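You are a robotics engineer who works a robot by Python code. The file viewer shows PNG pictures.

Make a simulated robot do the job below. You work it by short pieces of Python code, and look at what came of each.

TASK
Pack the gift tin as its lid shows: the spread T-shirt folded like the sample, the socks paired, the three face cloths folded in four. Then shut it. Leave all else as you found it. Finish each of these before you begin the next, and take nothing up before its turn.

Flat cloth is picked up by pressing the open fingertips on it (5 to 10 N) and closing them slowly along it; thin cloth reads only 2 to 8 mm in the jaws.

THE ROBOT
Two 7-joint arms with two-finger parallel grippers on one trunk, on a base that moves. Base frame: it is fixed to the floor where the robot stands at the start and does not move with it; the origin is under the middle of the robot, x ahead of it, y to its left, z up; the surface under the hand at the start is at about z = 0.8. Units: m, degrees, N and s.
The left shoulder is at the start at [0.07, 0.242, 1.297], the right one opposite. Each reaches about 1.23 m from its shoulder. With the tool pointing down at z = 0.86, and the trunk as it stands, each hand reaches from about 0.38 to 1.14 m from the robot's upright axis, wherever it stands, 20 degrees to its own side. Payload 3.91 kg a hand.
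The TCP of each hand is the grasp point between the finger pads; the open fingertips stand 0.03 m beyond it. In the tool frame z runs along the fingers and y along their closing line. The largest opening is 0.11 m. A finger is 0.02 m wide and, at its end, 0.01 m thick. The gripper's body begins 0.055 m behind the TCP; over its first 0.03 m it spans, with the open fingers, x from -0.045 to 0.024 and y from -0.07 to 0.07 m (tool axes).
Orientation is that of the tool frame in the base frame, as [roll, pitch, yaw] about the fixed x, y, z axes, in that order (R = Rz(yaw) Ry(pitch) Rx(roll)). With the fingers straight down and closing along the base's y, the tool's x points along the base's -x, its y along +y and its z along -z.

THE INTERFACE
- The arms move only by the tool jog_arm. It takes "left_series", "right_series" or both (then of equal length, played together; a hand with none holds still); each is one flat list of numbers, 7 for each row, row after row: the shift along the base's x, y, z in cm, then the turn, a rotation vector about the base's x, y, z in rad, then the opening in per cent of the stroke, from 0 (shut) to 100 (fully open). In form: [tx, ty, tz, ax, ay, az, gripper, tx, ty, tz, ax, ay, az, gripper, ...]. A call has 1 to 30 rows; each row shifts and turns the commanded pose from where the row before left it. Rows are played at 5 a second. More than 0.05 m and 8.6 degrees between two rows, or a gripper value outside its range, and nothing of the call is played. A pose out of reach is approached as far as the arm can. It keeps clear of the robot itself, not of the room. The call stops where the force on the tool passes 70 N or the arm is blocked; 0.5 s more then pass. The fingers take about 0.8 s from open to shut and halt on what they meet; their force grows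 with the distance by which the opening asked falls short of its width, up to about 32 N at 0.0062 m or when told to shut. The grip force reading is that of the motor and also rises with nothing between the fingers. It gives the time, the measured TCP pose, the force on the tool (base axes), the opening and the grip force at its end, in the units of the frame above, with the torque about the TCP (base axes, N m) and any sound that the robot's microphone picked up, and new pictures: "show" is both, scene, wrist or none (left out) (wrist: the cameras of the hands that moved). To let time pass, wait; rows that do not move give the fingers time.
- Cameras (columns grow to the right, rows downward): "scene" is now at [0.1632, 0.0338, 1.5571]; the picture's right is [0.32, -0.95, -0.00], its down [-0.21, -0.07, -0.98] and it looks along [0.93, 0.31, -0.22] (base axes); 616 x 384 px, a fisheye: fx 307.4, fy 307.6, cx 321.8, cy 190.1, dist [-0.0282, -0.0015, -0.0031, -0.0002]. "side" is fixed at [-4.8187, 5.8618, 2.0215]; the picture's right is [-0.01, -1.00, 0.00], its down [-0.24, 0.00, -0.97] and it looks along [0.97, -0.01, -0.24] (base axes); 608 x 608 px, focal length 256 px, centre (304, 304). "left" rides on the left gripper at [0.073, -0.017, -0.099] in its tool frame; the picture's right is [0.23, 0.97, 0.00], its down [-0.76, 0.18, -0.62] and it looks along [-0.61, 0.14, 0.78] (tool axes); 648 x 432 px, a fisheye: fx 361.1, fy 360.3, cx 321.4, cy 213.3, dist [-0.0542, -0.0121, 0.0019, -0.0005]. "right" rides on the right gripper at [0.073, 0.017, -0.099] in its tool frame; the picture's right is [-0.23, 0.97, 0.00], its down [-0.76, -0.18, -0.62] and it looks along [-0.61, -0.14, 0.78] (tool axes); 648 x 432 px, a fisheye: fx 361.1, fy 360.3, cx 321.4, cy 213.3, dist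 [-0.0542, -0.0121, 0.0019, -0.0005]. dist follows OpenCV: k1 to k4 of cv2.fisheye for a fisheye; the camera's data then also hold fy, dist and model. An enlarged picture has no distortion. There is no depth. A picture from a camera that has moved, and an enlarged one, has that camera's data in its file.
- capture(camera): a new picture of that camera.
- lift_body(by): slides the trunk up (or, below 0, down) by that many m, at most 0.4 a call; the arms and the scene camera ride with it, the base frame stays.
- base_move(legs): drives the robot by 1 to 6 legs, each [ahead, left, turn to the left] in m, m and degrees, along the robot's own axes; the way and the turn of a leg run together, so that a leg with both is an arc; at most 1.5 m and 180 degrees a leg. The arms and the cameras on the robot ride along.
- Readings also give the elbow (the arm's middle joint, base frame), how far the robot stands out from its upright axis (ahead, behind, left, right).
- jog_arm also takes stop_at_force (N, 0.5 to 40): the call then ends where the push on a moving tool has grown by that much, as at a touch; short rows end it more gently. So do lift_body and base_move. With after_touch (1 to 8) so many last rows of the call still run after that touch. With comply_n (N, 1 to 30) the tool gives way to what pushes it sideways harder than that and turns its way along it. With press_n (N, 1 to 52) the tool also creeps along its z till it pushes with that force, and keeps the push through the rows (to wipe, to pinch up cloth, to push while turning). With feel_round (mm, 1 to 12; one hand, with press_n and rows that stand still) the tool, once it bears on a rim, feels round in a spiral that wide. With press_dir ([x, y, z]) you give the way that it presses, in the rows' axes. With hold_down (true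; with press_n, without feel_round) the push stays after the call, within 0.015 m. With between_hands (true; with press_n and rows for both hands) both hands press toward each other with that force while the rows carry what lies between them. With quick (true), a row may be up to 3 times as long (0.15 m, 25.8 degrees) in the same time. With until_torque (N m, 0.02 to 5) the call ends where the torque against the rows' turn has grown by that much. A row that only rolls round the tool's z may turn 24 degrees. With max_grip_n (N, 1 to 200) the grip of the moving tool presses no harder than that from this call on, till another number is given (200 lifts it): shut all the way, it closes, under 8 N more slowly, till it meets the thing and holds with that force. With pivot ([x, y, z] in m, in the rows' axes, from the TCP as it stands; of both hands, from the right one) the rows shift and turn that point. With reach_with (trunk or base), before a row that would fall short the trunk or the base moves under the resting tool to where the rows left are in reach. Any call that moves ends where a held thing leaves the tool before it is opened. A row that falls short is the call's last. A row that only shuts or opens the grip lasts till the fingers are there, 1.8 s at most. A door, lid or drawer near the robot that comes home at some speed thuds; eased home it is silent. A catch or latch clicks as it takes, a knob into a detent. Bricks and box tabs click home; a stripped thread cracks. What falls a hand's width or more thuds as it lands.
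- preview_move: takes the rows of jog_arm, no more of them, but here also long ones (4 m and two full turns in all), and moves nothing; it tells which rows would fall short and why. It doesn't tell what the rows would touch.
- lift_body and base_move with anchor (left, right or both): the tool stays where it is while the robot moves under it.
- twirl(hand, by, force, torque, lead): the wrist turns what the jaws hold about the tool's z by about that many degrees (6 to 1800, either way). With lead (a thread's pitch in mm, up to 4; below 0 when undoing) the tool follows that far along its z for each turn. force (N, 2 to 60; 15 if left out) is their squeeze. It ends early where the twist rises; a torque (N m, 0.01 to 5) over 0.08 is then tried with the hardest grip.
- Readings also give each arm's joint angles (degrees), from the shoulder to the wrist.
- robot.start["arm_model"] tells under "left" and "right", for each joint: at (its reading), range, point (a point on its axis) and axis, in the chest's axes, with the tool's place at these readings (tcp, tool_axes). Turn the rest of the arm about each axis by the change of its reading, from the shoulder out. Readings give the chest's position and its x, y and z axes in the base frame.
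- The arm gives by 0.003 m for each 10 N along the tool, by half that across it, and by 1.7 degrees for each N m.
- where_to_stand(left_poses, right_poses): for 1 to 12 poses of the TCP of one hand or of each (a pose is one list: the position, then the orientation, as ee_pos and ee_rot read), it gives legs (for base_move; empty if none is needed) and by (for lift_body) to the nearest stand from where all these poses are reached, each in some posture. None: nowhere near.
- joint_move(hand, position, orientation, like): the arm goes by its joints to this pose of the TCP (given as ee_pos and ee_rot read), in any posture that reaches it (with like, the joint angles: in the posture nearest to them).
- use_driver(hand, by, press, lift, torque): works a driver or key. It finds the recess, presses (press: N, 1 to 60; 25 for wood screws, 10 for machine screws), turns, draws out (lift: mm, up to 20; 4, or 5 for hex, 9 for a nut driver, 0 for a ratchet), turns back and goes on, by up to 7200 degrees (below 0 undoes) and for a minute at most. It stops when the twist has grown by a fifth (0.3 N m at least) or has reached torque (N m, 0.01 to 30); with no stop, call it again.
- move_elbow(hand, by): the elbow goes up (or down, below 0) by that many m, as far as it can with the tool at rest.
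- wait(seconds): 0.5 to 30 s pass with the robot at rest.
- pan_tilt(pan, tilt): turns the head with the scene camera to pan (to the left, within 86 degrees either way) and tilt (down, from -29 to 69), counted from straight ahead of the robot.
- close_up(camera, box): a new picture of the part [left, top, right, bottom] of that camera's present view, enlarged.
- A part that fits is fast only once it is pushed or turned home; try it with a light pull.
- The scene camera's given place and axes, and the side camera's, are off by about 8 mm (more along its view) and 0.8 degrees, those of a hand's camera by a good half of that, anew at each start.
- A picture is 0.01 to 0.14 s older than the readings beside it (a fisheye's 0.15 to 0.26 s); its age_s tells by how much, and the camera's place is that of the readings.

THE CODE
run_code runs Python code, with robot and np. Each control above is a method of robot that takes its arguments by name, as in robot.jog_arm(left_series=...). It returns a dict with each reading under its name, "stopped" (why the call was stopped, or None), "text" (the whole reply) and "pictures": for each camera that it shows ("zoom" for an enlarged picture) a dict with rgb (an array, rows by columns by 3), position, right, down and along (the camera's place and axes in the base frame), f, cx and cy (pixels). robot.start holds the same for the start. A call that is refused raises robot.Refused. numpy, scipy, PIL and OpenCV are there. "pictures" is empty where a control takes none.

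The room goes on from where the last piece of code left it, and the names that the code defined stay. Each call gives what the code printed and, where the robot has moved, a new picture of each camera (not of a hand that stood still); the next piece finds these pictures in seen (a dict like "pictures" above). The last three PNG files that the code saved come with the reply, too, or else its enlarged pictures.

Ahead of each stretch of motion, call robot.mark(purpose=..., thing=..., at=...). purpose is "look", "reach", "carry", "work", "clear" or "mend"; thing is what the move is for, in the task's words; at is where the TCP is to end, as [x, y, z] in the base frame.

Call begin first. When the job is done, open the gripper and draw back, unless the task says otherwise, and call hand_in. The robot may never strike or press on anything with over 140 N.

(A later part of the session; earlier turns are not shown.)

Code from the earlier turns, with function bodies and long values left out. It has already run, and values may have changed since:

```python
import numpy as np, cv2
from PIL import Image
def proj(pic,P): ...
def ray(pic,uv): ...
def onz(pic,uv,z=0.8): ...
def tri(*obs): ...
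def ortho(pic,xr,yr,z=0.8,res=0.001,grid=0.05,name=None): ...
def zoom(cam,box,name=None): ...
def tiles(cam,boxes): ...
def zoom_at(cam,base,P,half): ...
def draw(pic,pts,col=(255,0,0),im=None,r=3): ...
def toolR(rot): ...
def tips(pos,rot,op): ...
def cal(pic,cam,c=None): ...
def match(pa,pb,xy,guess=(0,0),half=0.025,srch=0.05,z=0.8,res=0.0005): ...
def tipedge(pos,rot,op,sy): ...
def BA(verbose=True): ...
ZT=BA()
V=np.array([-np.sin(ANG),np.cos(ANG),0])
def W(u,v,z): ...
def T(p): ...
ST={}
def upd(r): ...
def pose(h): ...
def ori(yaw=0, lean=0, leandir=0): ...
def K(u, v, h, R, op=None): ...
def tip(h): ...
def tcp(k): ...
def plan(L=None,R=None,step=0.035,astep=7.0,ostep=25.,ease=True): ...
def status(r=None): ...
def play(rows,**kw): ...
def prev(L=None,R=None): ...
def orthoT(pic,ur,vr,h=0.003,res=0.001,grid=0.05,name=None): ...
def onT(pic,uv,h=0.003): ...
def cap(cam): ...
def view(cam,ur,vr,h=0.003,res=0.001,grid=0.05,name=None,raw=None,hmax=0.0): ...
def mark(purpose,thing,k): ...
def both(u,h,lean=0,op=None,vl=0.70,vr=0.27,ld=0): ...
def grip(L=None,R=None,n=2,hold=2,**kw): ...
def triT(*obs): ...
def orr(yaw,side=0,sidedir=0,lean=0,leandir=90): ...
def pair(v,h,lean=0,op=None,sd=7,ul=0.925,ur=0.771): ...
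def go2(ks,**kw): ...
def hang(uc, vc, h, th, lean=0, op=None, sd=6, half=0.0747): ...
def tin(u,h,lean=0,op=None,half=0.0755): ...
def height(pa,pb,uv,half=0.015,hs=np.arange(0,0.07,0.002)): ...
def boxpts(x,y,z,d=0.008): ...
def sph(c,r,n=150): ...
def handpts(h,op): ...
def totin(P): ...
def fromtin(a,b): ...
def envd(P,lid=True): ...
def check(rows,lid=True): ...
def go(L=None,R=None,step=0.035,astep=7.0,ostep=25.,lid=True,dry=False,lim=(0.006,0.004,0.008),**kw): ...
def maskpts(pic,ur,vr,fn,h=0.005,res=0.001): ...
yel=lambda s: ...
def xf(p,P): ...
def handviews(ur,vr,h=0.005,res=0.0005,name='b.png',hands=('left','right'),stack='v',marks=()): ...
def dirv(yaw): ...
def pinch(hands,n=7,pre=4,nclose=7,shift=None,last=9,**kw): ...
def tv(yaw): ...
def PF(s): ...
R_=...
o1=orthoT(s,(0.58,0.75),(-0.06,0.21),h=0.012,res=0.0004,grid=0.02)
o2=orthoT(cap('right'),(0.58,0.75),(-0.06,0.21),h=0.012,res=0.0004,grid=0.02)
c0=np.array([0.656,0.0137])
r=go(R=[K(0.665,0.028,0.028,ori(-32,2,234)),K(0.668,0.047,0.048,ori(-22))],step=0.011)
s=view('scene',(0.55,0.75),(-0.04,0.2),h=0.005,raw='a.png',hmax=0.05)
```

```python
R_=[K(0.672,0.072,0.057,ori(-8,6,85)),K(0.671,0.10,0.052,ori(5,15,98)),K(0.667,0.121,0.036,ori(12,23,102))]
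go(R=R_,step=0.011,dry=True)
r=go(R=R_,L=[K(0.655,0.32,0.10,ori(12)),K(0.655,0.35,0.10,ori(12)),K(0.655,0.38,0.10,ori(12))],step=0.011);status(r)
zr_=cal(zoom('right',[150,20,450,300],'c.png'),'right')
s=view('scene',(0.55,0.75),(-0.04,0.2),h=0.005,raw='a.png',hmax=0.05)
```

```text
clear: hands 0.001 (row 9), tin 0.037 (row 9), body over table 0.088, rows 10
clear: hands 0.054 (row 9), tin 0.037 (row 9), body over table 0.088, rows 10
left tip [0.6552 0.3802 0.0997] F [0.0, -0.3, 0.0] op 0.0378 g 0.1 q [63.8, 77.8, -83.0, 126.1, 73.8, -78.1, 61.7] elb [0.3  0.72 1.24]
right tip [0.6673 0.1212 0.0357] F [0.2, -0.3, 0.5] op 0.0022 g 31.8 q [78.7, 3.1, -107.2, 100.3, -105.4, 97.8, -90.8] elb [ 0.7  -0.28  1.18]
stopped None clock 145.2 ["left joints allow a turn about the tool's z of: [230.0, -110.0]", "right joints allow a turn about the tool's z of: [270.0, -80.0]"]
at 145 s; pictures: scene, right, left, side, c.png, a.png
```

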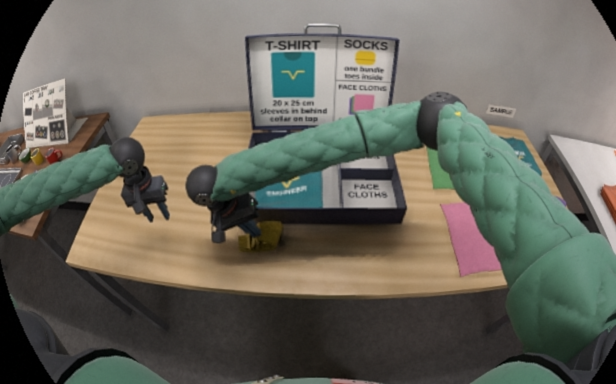

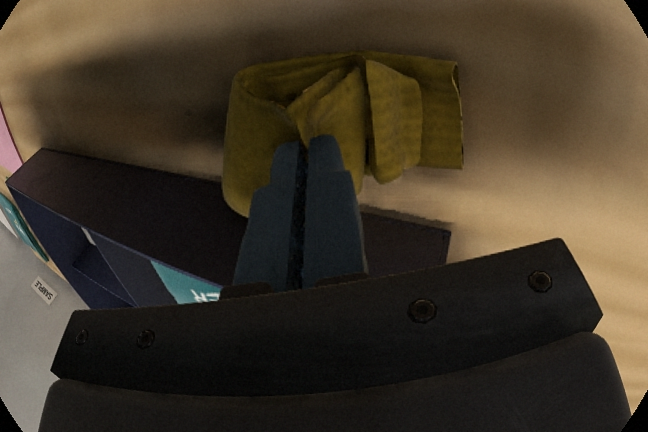

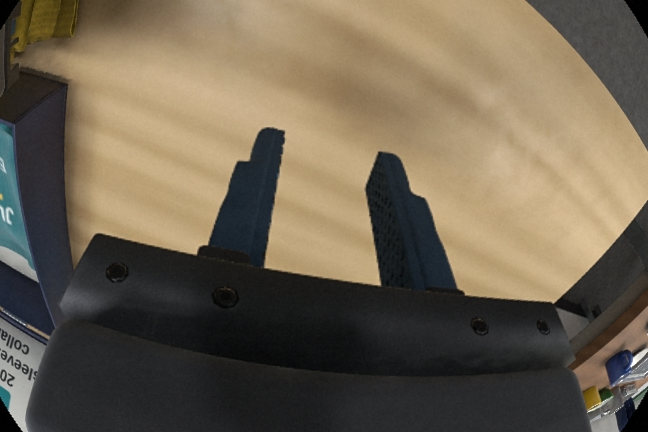

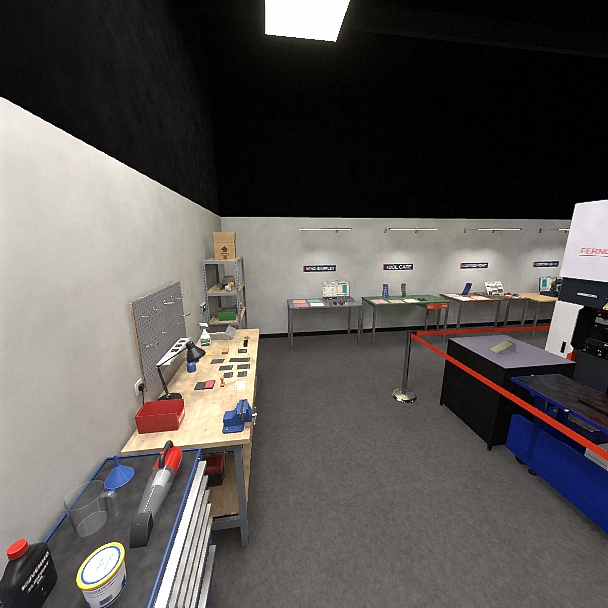

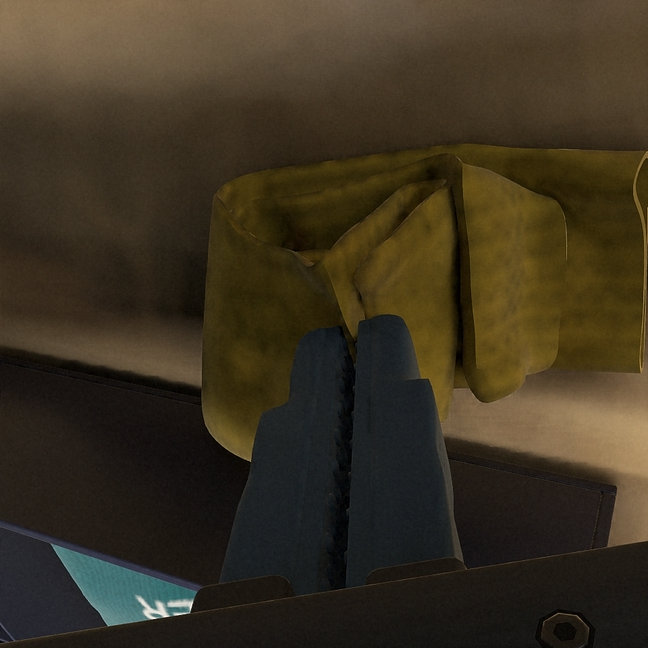

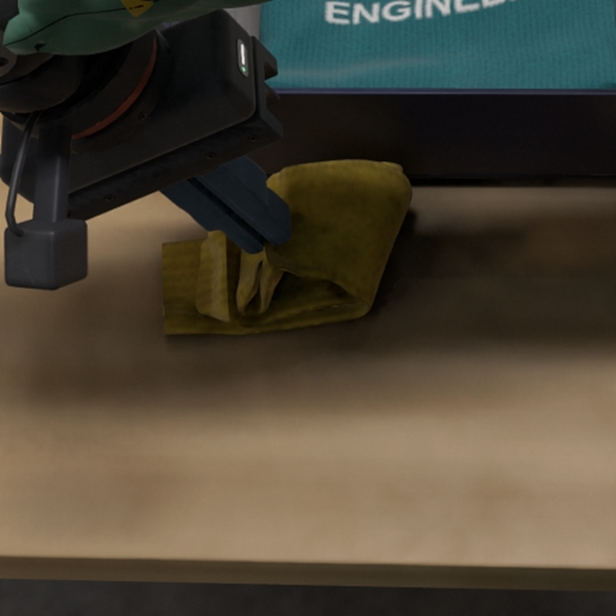

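```python
R_=[K(0.668,0.117,0.024,ori(12,18,102)),K(0.670,0.109,0.013,ori(12,10,102))]
r=go(R=R_,step=0.007);status(r)
mark('reach','socks',K(0.675,0.065,0.005,ori(-8)))
R_=[K(0.670,0.110,0.014,ori(12,8,102),14),K(0.669,0.112,0.035,ori(12,5,102),15),K(0.670,0.108,0.065,ori(8,2,102),22),K(0.675,0.068,0.068,ori(-8),40)]
r=go(R=R_,step=[0.006,0.012,0.018,0.022],ostep=8,max_grip_n=200);status(r)
zr_=cal(zoom('right',[200,0,520,300],'c.png'),'right')
s=view('scene',(0.58,0.75),(0.0,0.22),h=0.005,raw='a.png',hmax=0.05)
o1=orthoT(s,(0.58,0.75),(-0.0,0.21),h=0.02,res=0.0004,grid=0.02);o2=orthoT(cap('right'),(0.58,0.75),(-0.0,0.21),h=0.02,res=0.0004,grid=0.02)
Image.fromarray(np.hstack([o1,o2])).save('b.png')
```

```text
clear: hands 0.058 (row 0), tin 0.025 (row 5), body over table 0.084, rows 6
left tip [0.6551 0.3802 0.0995] F [-0.1, -0.4, -0.1] op 0.0378 g 0.1 q [63.8, 77.8, -83.0, 126.1, 73.8, -78.0, 61.6] elb [0.3  0.72 1.24]
right tip [0.6699 0.1094 0.0136] F [-0.1, -0.1, 0.8] op 0.0022 g 31.9 q [75.7, 10.1, -104.9, 104.4, -109.5, 86.8, -92.7] elb [ 0.69 -0.34  1.16]
stopped None clock 147.0 ["right joints allow a turn about the tool's z of: [280.0, -80.0]"]
clear: hands 0.116 (row 0), tin 0.025 (row 0), body over table 0.086, rows 9
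left tip [0.6551 0.38   0.0997] F [0.0, -0.3, 0.0] op 0.0378 g 0.1 q [63.8, 77.9, -83.0, 126.0, 73.8, -77.9, 61.5] elb [0.3  0.72 1.24]
right tip [0.6747 0.068  0.0676] F [0.1, 0.1, 0.1] op 0.0399 g 0.0 q [75.2, 19.8, -98.2, 112.5, -108.6, 83.1, -77.0] elb [ 0.67 -0.43  1.16]
stopped None clock 149.3 ["right joints allow a turn about the tool's z of: [270.0, -90.0]"]
at 149 s; pictures: scene, right, side, c.png, a.png, b.png
```

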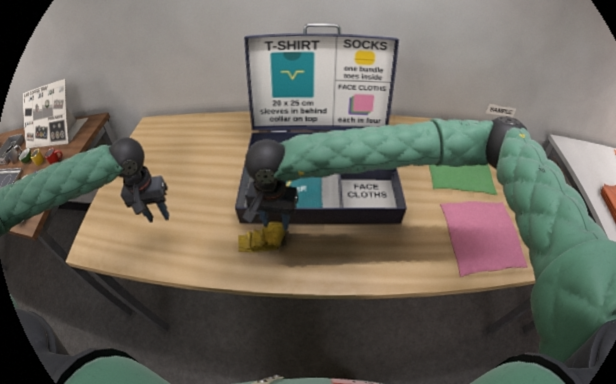

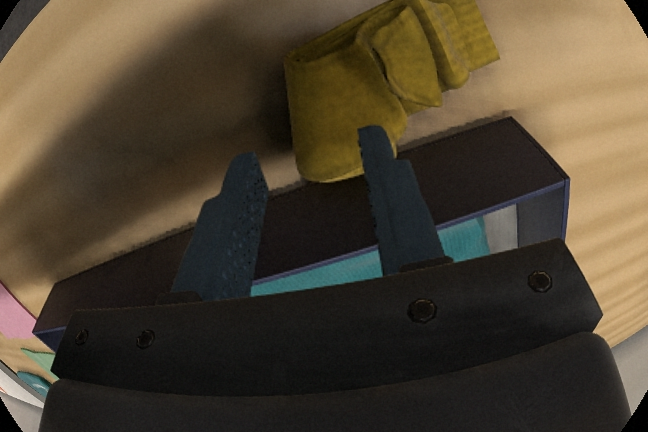

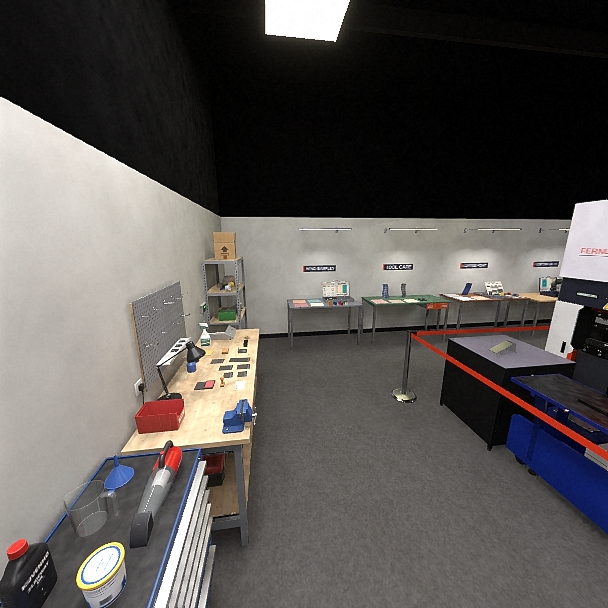

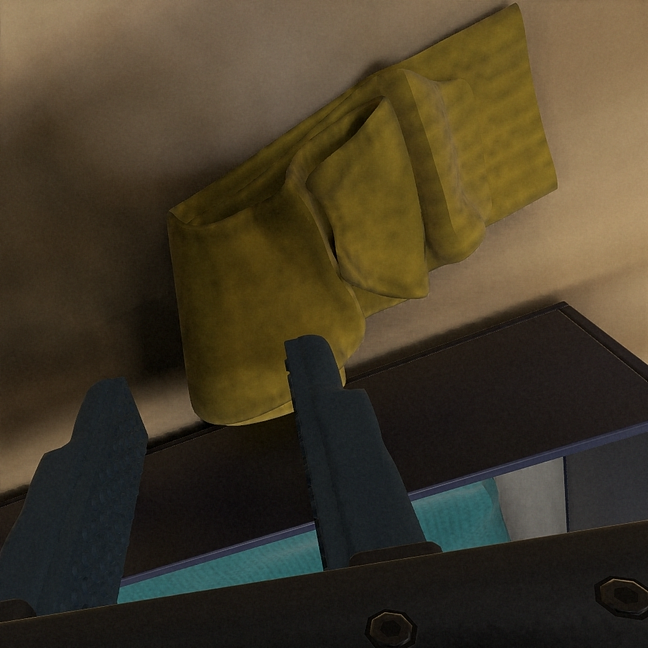

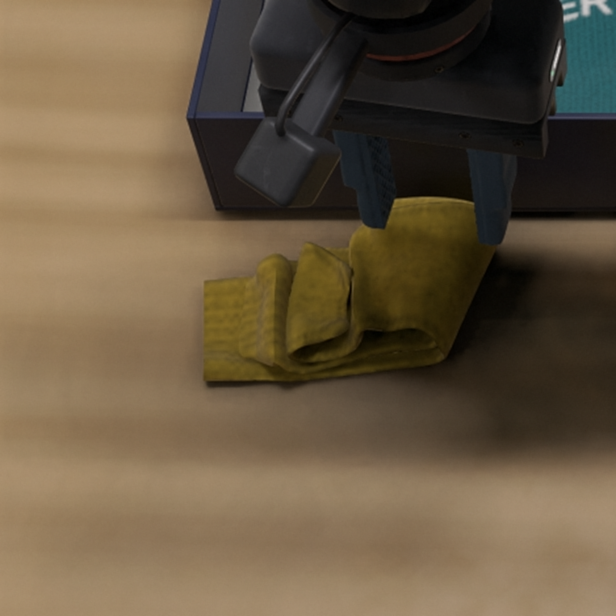

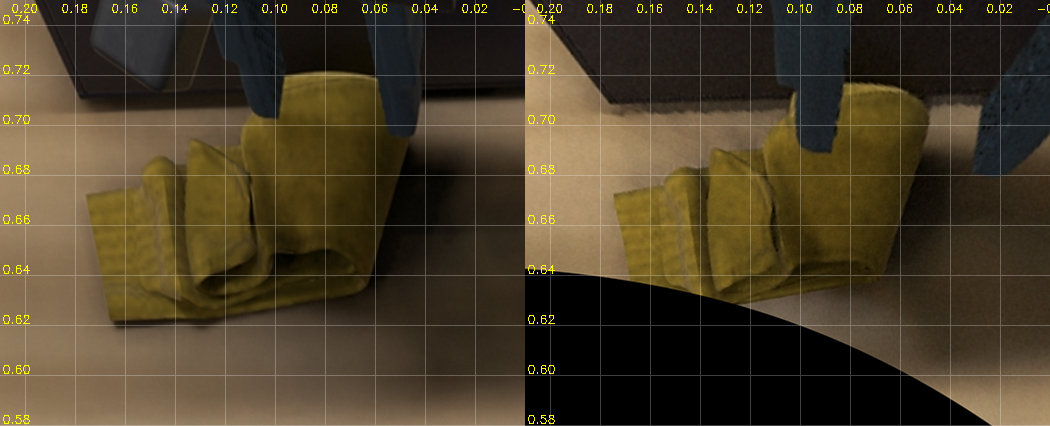

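```python
c0=np.array([0.6735,0.0655])
r=go(R=[K(*c0,0.04,ori(-12,7,258),37),K(*c0,0.014,ori(-12,7,258),37)],step=0.016)
r=pinch(['right'],n=8,shift=dirv(-12)*0.013,nclose=7,last=13,press_dir=[0,0,-1])
if ST['right_gripper_force']<20: status(grip(R=0,n=1,hold=0,max_grip_n=199))
zr_=cal(zoom('right',[190,20,490,300],'c.png'),'right')
s=view('scene',(0.58,0.75),(0.0,0.22),h=0.005,raw='a.png',hmax=0.05)
```

```text
clear: hands 0.175 (row 0), tin 0.026 (row 4), body over table 0.090, rows 5
left tip [0.6551 0.3798 0.0996] F [0.2, -0.3, -0.1] op 0.0378 g 0.1 q [63.8, 77.8, -83.0, 125.9, 73.8, -77.9, 61.5] elb [0.3  0.72 1.24]
right tip [0.676  0.0776 0.0082] F [0.2, -2.4, 8.0] op 0.0084 g 14.1 q [69.8, 21.2, -99.1, 110.7, -115.9, 75.2, -74.6] elb [ 0.66 -0.44  1.12]
stopped None clock 153.5 ["right joints allow a turn about the tool's z of: [290.0, -100.0]"]
left tip [0.655  0.3797 0.0998] F [0.0, -0.4, 0.0] op 0.0378 g 0.1 q [63.8, 77.8, -83.0, 125.9, 73.8, -77.9, 61.5] elb [0.3  0.72 1.24]
right tip [0.6759 0.0776 0.0082] F [0.2, -2.3, 8.0] op 0.0084 g 14.3 q [69.8, 21.2, -99.1, 110.7, -115.9, 75.2, -74.6] elb [ 0.66 -0.44  1.12]
stopped None clock 153.8 ["right joints allow a turn about the tool's z of: [290.0, -100.0]"]
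at 154 s; pictures: scene, right, side, c.png, a.png
```

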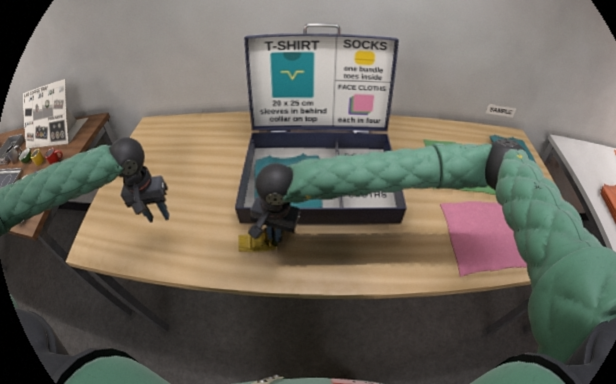

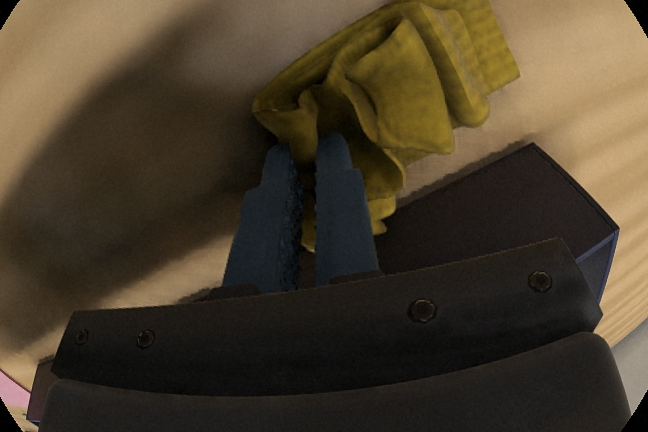

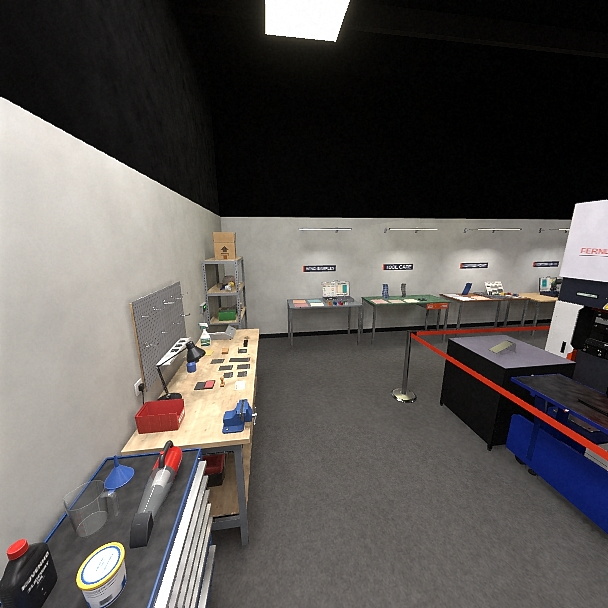

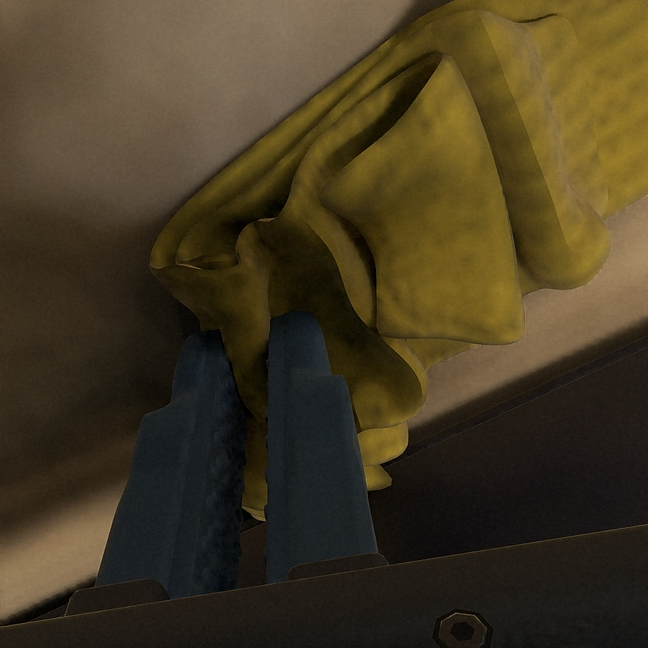

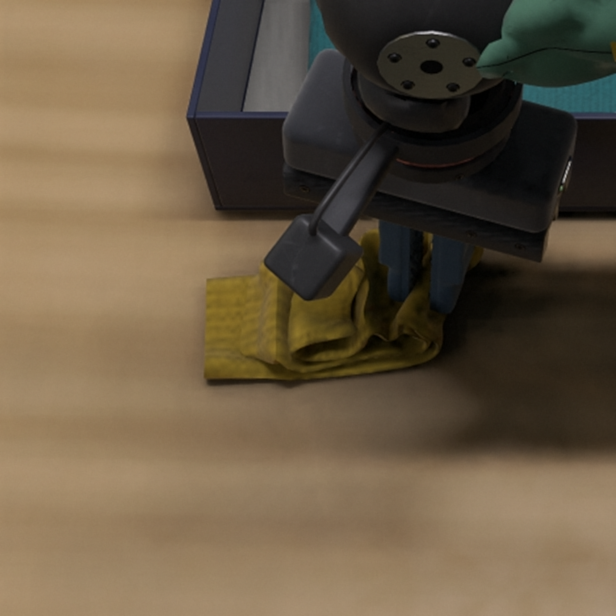

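```python
mark('work','socks',K(0.657,0.146,0.034,ori(10,25,100)))
R_=[K(0.675,0.083,0.03,ori(-10,3,258)),K(0.669,0.102,0.05,ori(-2,4,88)),K(0.662,0.128,0.05,ori(6,15,96)),K(0.657,0.146,0.034,ori(10,25,100))]
r=go(R=R_,step=0.01);status(r)
zr_=cal(zoom('right',[150,20,450,300],'c.png'),'right')
s=view('scene',(0.58,0.75),(0.03,0.22),h=0.005,raw='a.png',hmax=0.05)
```

```text
clear: hands 0.022 (row 11), tin 0.025 (row 0), body over table 0.082, rows 12
left tip [0.6551 0.3797 0.0998] F [0.0, -0.3, -0.1] op 0.0378 g 0.0 q [63.8, 77.7, -83.0, 126.2, 73.7, -78.2, 61.8] elb [0.3  0.72 1.24]
right tip [0.657  0.146  0.0313] F [0.0, -0.5, 1.0] op 0.0076 g 12.0 q [78.3, -0.6, -107.7, 97.3, -103.9, 99.5, -87.6] elb [ 0.7  -0.24  1.18]
stopped None clock 156.7 ["right joints allow a turn about the tool's z of: [260.0, -80.0]"]
at 157 s; pictures: scene, right, side, c.png, a.png
```

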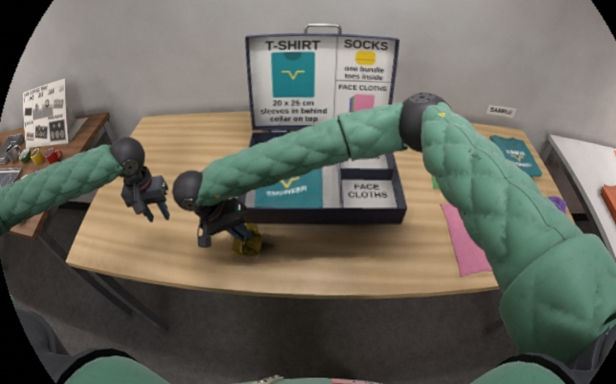

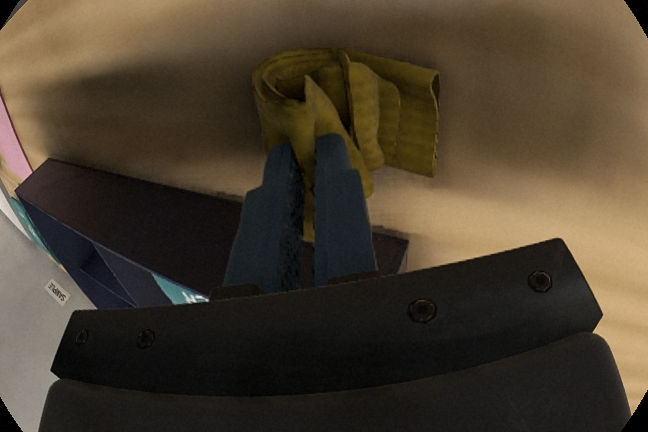

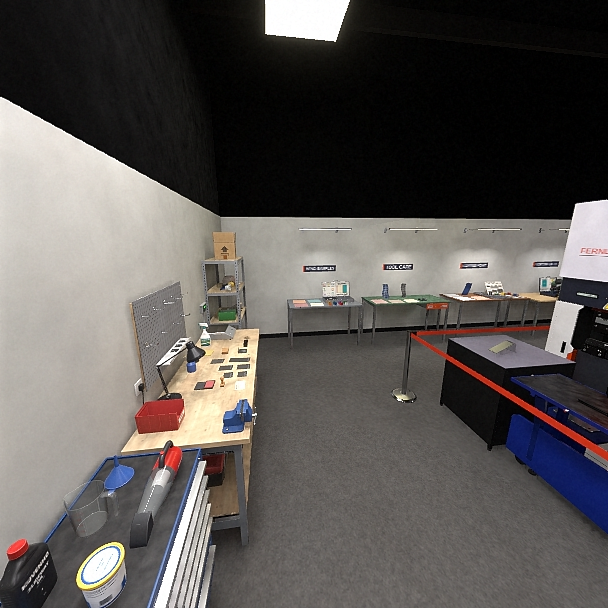

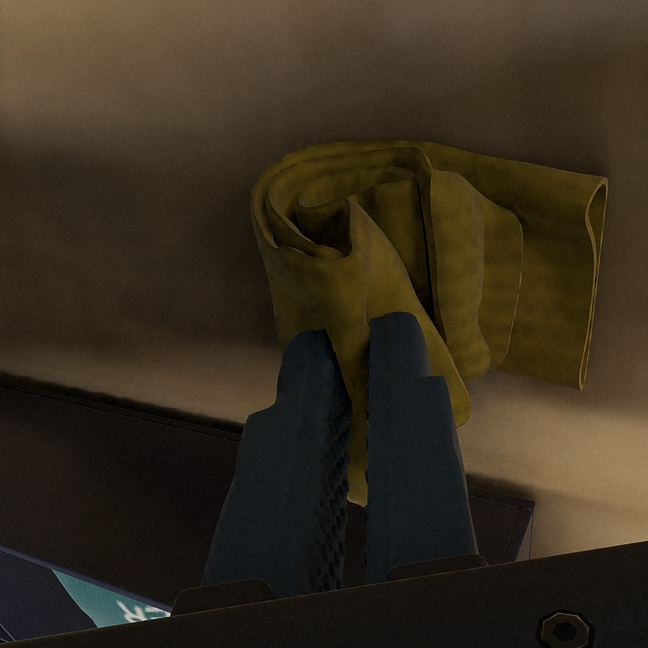

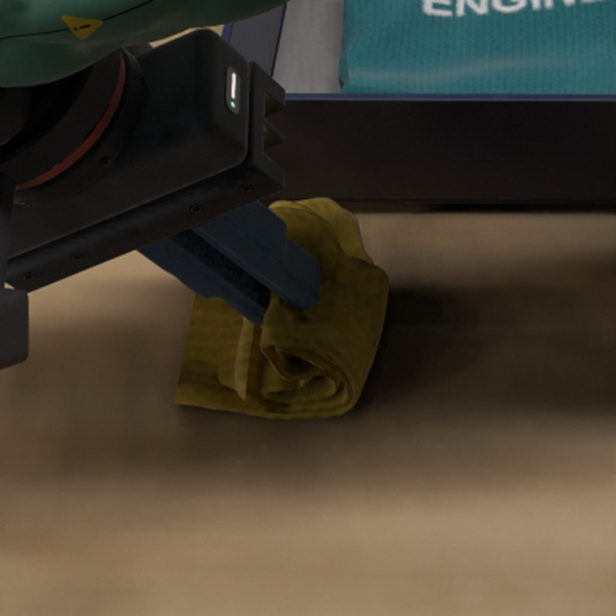

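```python
R_=[K(0.656,0.158,0.028,ori(8,29,98)),K(0.655,0.166,0.021,ori(8,31,98))]
r=go(R=R_,L=[K(0.655,0.41,0.10,ori(12)),K(0.655,0.44,0.10,ori(12))],step=0.012);status(r)
mark('clear','socks',K(0.66,0.15,0.075,ori(0)))
R_=[K(0.655,0.168,0.023,ori(8,30,98),19),K(0.654,0.182,0.046,ori(8,26,98),21),K(0.654,0.18,0.075,ori(5,14,98),35),K(0.655,0.152,0.08,ori(0),75)]
r=go(R=R_,step=[0.006,0.012,0.018,0.022],ostep=12);status(r)
zr_=cal(zoom('right',[200,0,460,240],'c.png'),'right')
s=view('scene',(0.58,0.75),(0.06,0.22),h=0.005,raw='a.png',hmax=0.05)
o1=orthoT(s,(0.58,0.75),(0.05,0.24),h=0.02,res=0.0004,grid=0.02);o2=orthoT(cap('right'),(0.58,0.75),(0.05,0.24),h=0.02,res=0.0004,grid=0.02)
Image.fromarray(np.hstack([o1,o2])).save('b.png')
```

```text
clear: hands 0.022 (row 0), tin 0.042 (row 6), body over table 0.059, rows 7
left tip [0.6544 0.4404 0.0994] F [0.2, -0.5, 0.0] op 0.0378 g 0.0 q [63.1, 82.4, -82.3, 123.3, 75.9, -76.0, 53.9] elb [0.26 0.73 1.26]
right tip [0.6553 0.1659 0.0212] F [-0.2, -1.0, 2.1] op 0.0076 g 12.0 q [80.3, -6.0, -111.8, 91.8, -99.2, 100.3, -85.8] elb [ 0.69 -0.19  1.2 ]
stopped None clock 158.6 ["left joints allow a turn about the tool's z of: [220.0, -120.0]", "right joints allow a turn about the tool's z of: [260.0, -80.0]"]
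clear: hands 0.041 (row 3), tin 0.042 (row 0), body over table 0.060, rows 11
left tip [0.6544 0.4405 0.0997] F [0.0, -0.1, -0.3] op 0.0378 g 0.1 q [63.1, 82.5, -82.3, 123.2, 76.0, -75.9, 53.7] elb [0.26 0.73 1.26]
right tip [0.6546 0.1529 0.0794] F [-0.2, 0.0, -0.2] op 0.0745 g 0.1 q [78.9, 10.2, -100.7, 107.9, -105.0, 81.4, -79.9] elb [ 0.7  -0.34  1.19]
stopped None clock 161.2 ["right joints allow a turn about the tool's z of: [270.0, -90.0]"]
at 161 s; pictures: scene, right, left, side, c.png, a.png, b.png
```

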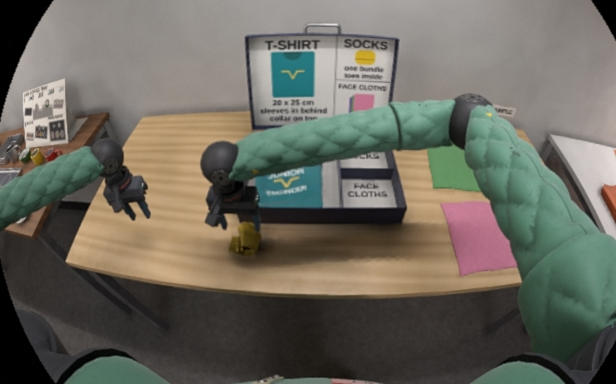

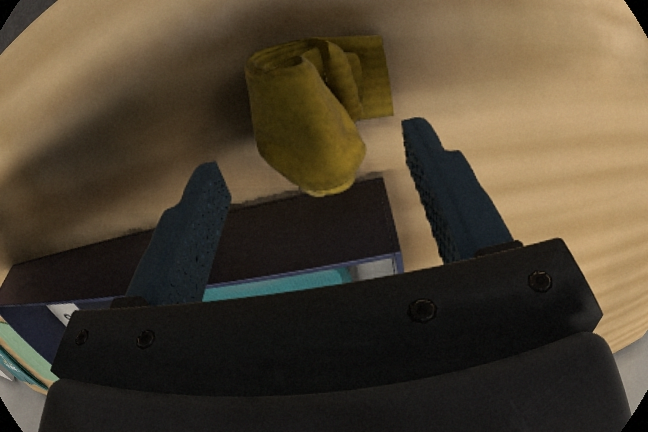

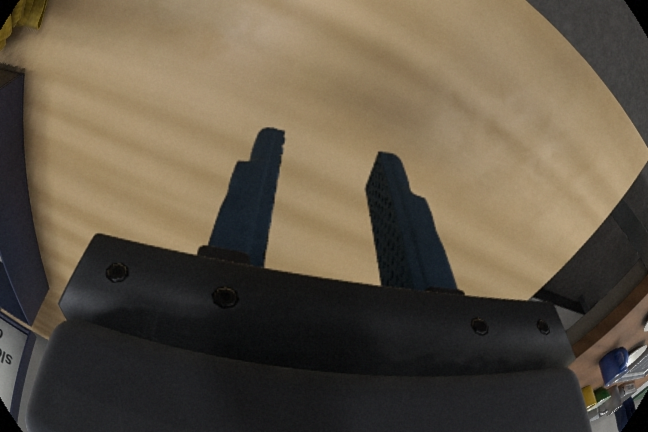

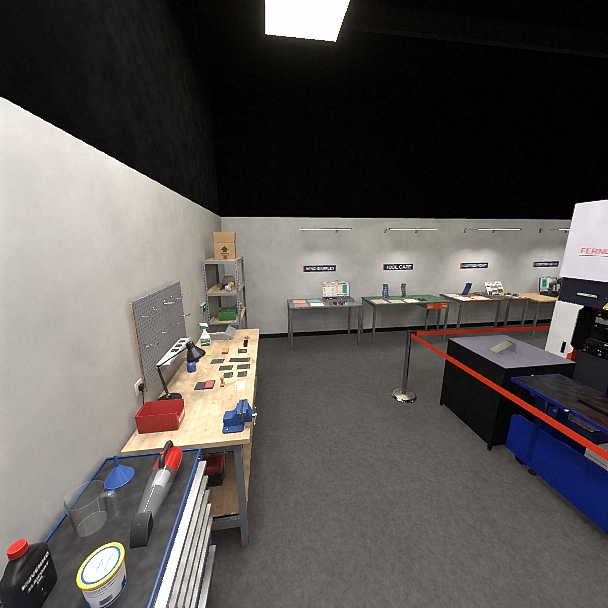

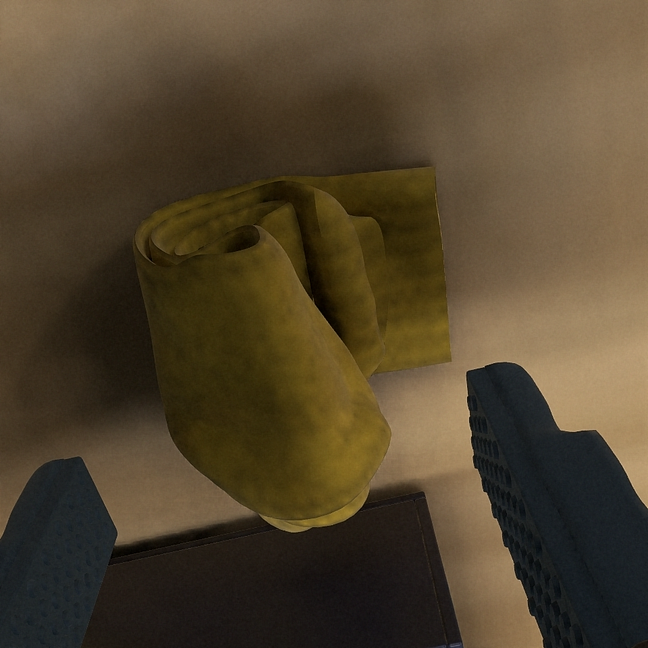

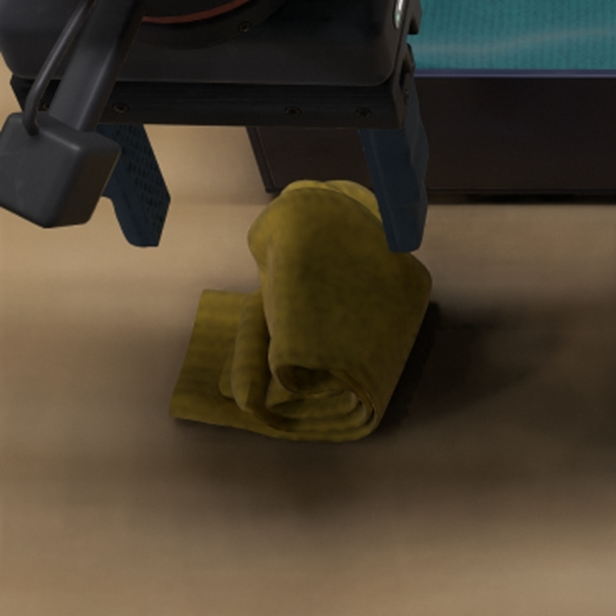

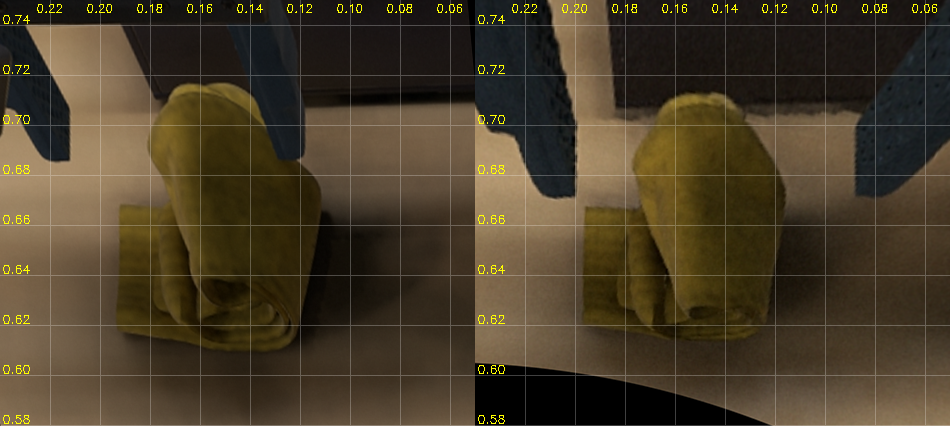

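```python
mark('reach','socks',K(0.651,0.146,0.001,ori(0)))
r=go(R=[K(0.651,0.157,0.05,ori(0),98),K(0.651,0.157,0.003,ori(0),98)],step=0.018)
o=np.linspace(98,27,11)[1:]
rows=np.array([[0]*6+[98/1.1]]*2+[list(-V*1.1/10)+[0,0,0,x/1.1] for x in o]+[[0]*6+[27/1.1]])
r=play({'right':rows},press_n=2,max_grip_n=200);status(r)
zr_=cal(zoom('right',[170,20,470,300],'c.png'),'right')
s=view('scene',(0.58,0.75),(0.06,0.22),h=0.005,raw='a.png',hmax=0.05)
```

```text
clear: hands 0.144 (row 2), tin 0.029 (row 5), body over table 0.088, rows 6
left tip [0.6545 0.4403 0.0997] F [0.1, -0.2, 0.0] op 0.0378 g 0.1 q [63.1, 82.4, -82.3, 123.2, 75.9, -75.9, 53.7] elb [0.26 0.73 1.26]
right tip [ 0.6509  0.1454 -0.0015] F [0.0, 0.2, 1.3] op 0.0273 g 1.4 q [74.4, 10.1, -104.9, 104.8, -110.2, 77.3, -80.4] elb [ 0.69 -0.34  1.15]
stopped None clock 165.5 ["right joints allow a turn about the tool's z of: [280.0, -90.0]"]
at 166 s; pictures: scene, right, side, c.png, a.png
```

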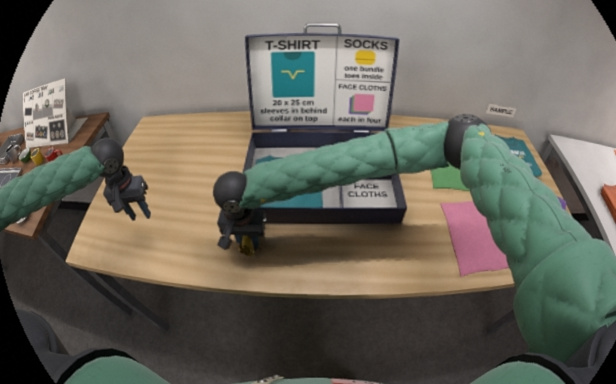

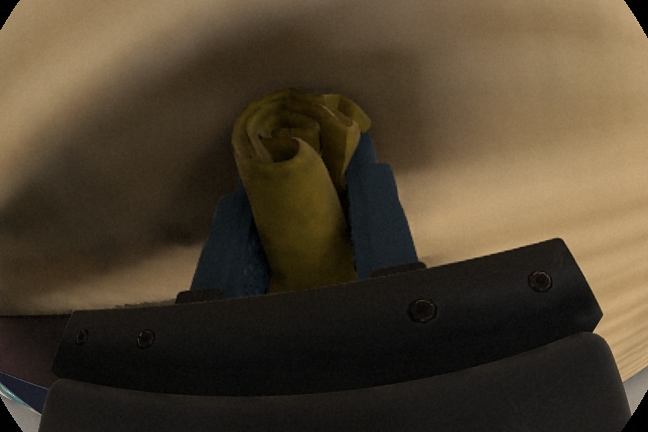

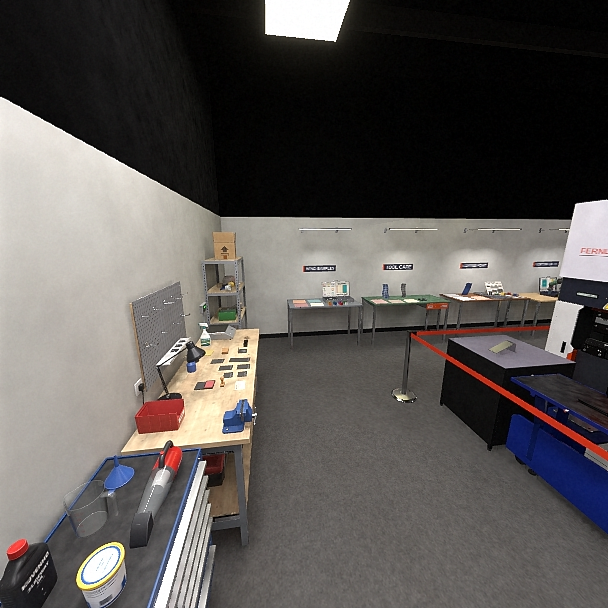

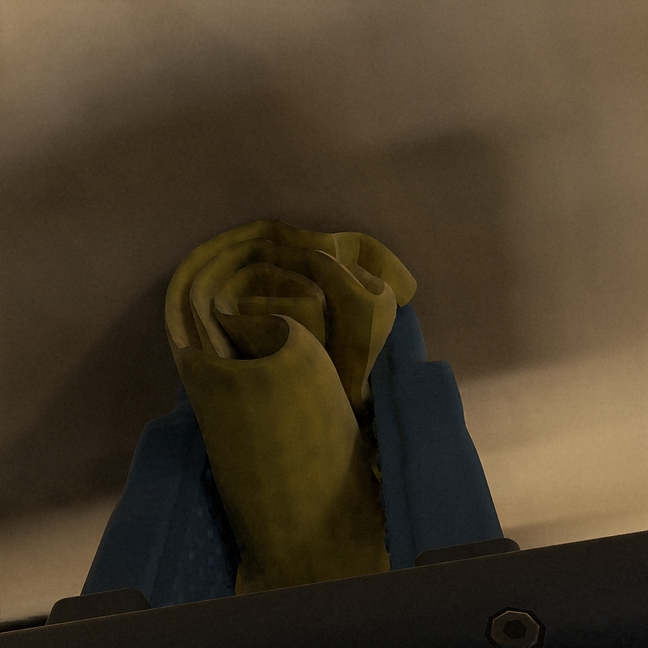

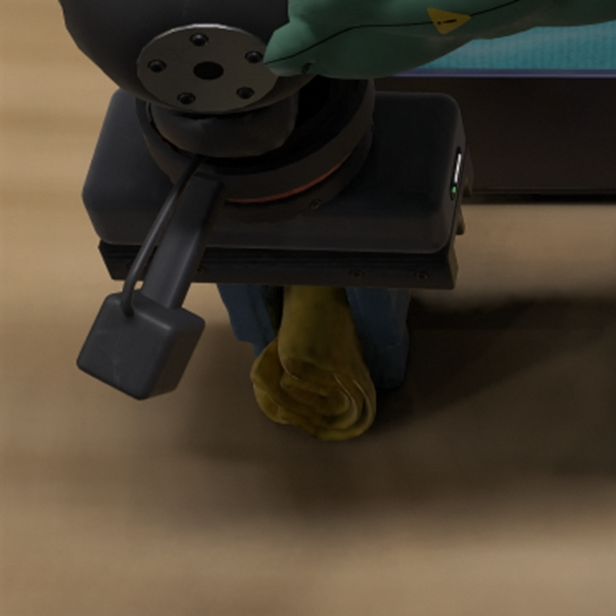

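```python
mark('carry','socks',K(0.975,-0.177,0.008,ori(-178,15,180)))
grip(R=23,n=1,hold=1)
R_=[K(0.648,0.145,0.06,ori(0)),K(0.665,0.125,0.125,ori(-20)),K(0.78,0.0,0.15,ori(-100)),K(0.90,-0.15,0.135,ori(-170,8,180)),K(0.93,-0.175,0.12,ori(-178,10,180))]
prev(R=R_)
r=go(R=R_,step=[0.02,0.025,0.03,0.03,0.02],astep=7.5);status(r)
s=view('scene',(0.86,0.98),(-0.24,-0.11),h=0.12,raw='a.png',hmax=0.17)
```

```text
every row is in reach
clear: hands 0.156 (row 2), tin 0.033 (row 0), body over table 0.093, rows 30
left tip [0.6545 0.4403 0.0997] F [0.0, -0.2, 0.1] op 0.0378 g 0.0 q [63.0, 82.6, -82.3, 123.1, 76.1, -75.7, 53.4] elb [0.26 0.73 1.26]
right tip [ 0.9298 -0.1753  0.1194] F [0.1, -0.3, 0.2] op 0.0217 g 1.1 q [72.8, 38.3, -83.3, 98.3, -112.8, 83.0, 58.7] elb [ 0.6  -0.59  1.17]
stopped None clock 173.2 ["right joints allow a turn about the tool's z of: [120.0, -230.0]"]
at 173 s; pictures: scene, right, side, a.png
```

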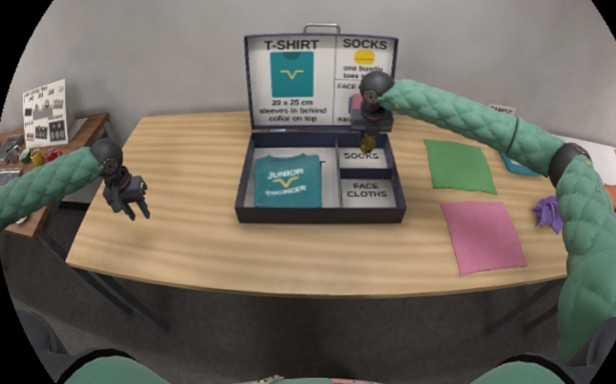

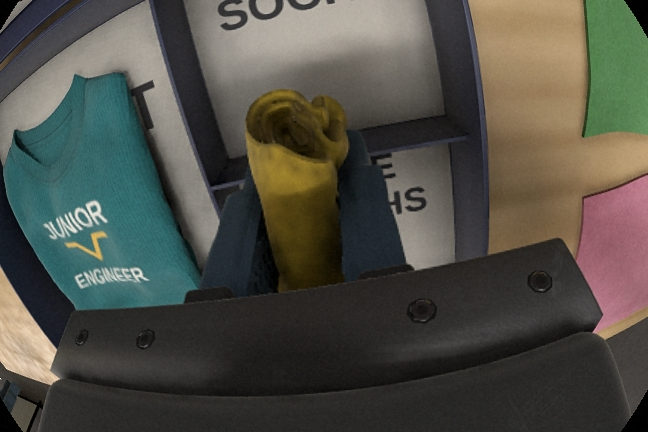

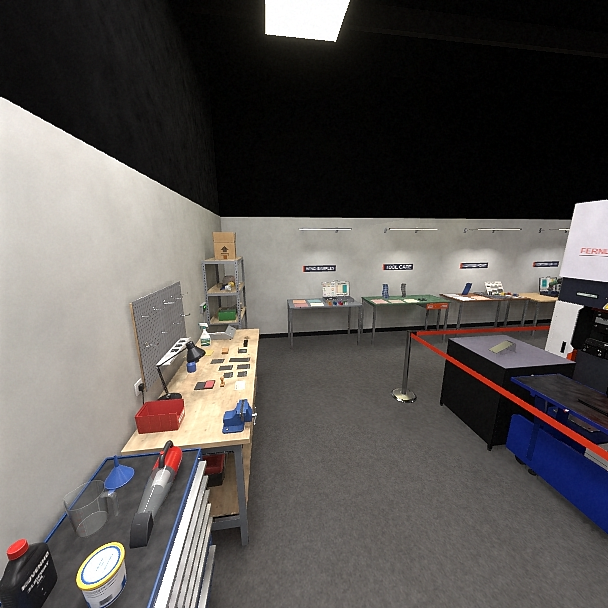

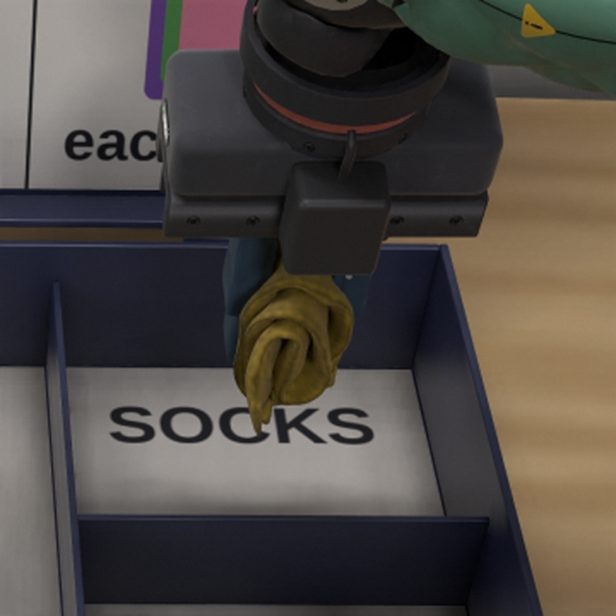

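```python
b=cap('scene');uv=proj(b,W(0.885,-0.172,ZT+0.125))[0];print(uv)
z=cal(zoom('scene',[uv[0]-22,uv[1]-24,uv[0]+22,uv[1]+20]),'scene')
im=z['rgb'].astype(float);im=np.clip((im/255)**0.7*290,0,255).astype(np.uint8);Image.fromarray(im).resize((1000,1000),Image.LANCZOS).save('a.png')
for uv in((260,433),(275,325),(300,400),(240,370),(350,330),(290,270)):
    d=T(ray(s,uv)[0]);p=T(s['position'])
    print(uv,[(p+d*(uu-p[0])/d[0]-[0,0,ZT]).round(3) for uu in(0.87,0.89,0.91)])
```

```text
[367.24244237 154.89027297]
(260, 433) [array([ 0.87 , -0.161,  0.129]), array([ 0.89 , -0.165,  0.111]), array([ 0.91 , -0.169,  0.093])]
(275, 325) [array([ 0.87, -0.16,  0.18]), array([ 0.89 , -0.164,  0.164]), array([ 0.91 , -0.168,  0.147])]
(300, 400) [array([ 0.87 , -0.174,  0.146]), array([ 0.89 , -0.178,  0.128]), array([ 0.91 , -0.182,  0.111])]
(240, 370) [array([ 0.87 , -0.15 ,  0.159]), array([ 0.89 , -0.154,  0.142]), array([ 0.91 , -0.157,  0.125])]
(350, 330) [array([ 0.87 , -0.187,  0.179]), array([ 0.89 , -0.191,  0.162]), array([ 0.91 , -0.196,  0.146])]
(290, 270) [array([ 0.87 , -0.162,  0.205]), array([ 0.89 , -0.166,  0.189]), array([ 0.91 , -0.17 ,  0.173])]
at 174 s; pictures: a.png
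```

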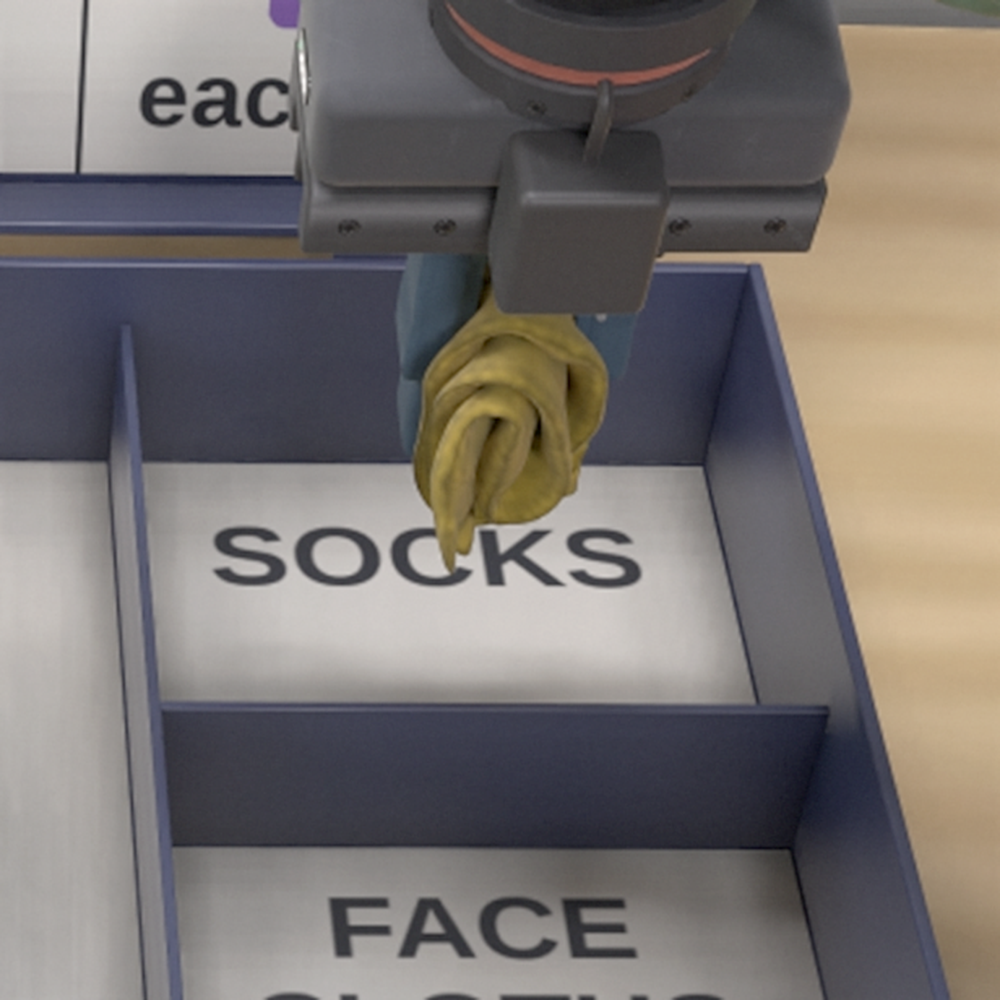

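```python
RR=ori(90,55,270);RL=ori(-90,55,90)
PR=np.array([0.74,-0.10,0.17])
def rt(ax,lat,up): return PR+T(RR.apply([-ax,lat,-up]))   # point in the bundle: along the roll to the heel end, sideways, up from the fingertips
print(rt(0.05,0.012,0.009),rt(0.05,-0.012,0.009))
zl3=T(RL.apply([0,0,1]));hov=rt(0.055,0,0.005)-zl3*0.06;print(hov)
L_=[K(0.70,0.30,0.16,ori(-35,20,90),20),K(0.735,0.12,0.23,ori(-75,45,90),0),K(*hov,RL,0)]
R_=[K(0.87,-0.165,0.15,ori(-205,12,225)),K(0.78,-0.125,0.17,ori(-250,38,262)),K(*PR,RR)]
prev(L=L_,R=R_);go(L=L_,R=R_,dry=True)
```

```text
[ 0.728      -0.07869355  0.21611979] [ 0.752      -0.07869355  0.21611979]
[ 0.74       -0.02339993  0.25233583]
every row is in reach
clear: hands 0.101 (row 20), tin 0.063 (row 0), body over table 0.159, rows 21
at 174 s; pictures: scene, side
```

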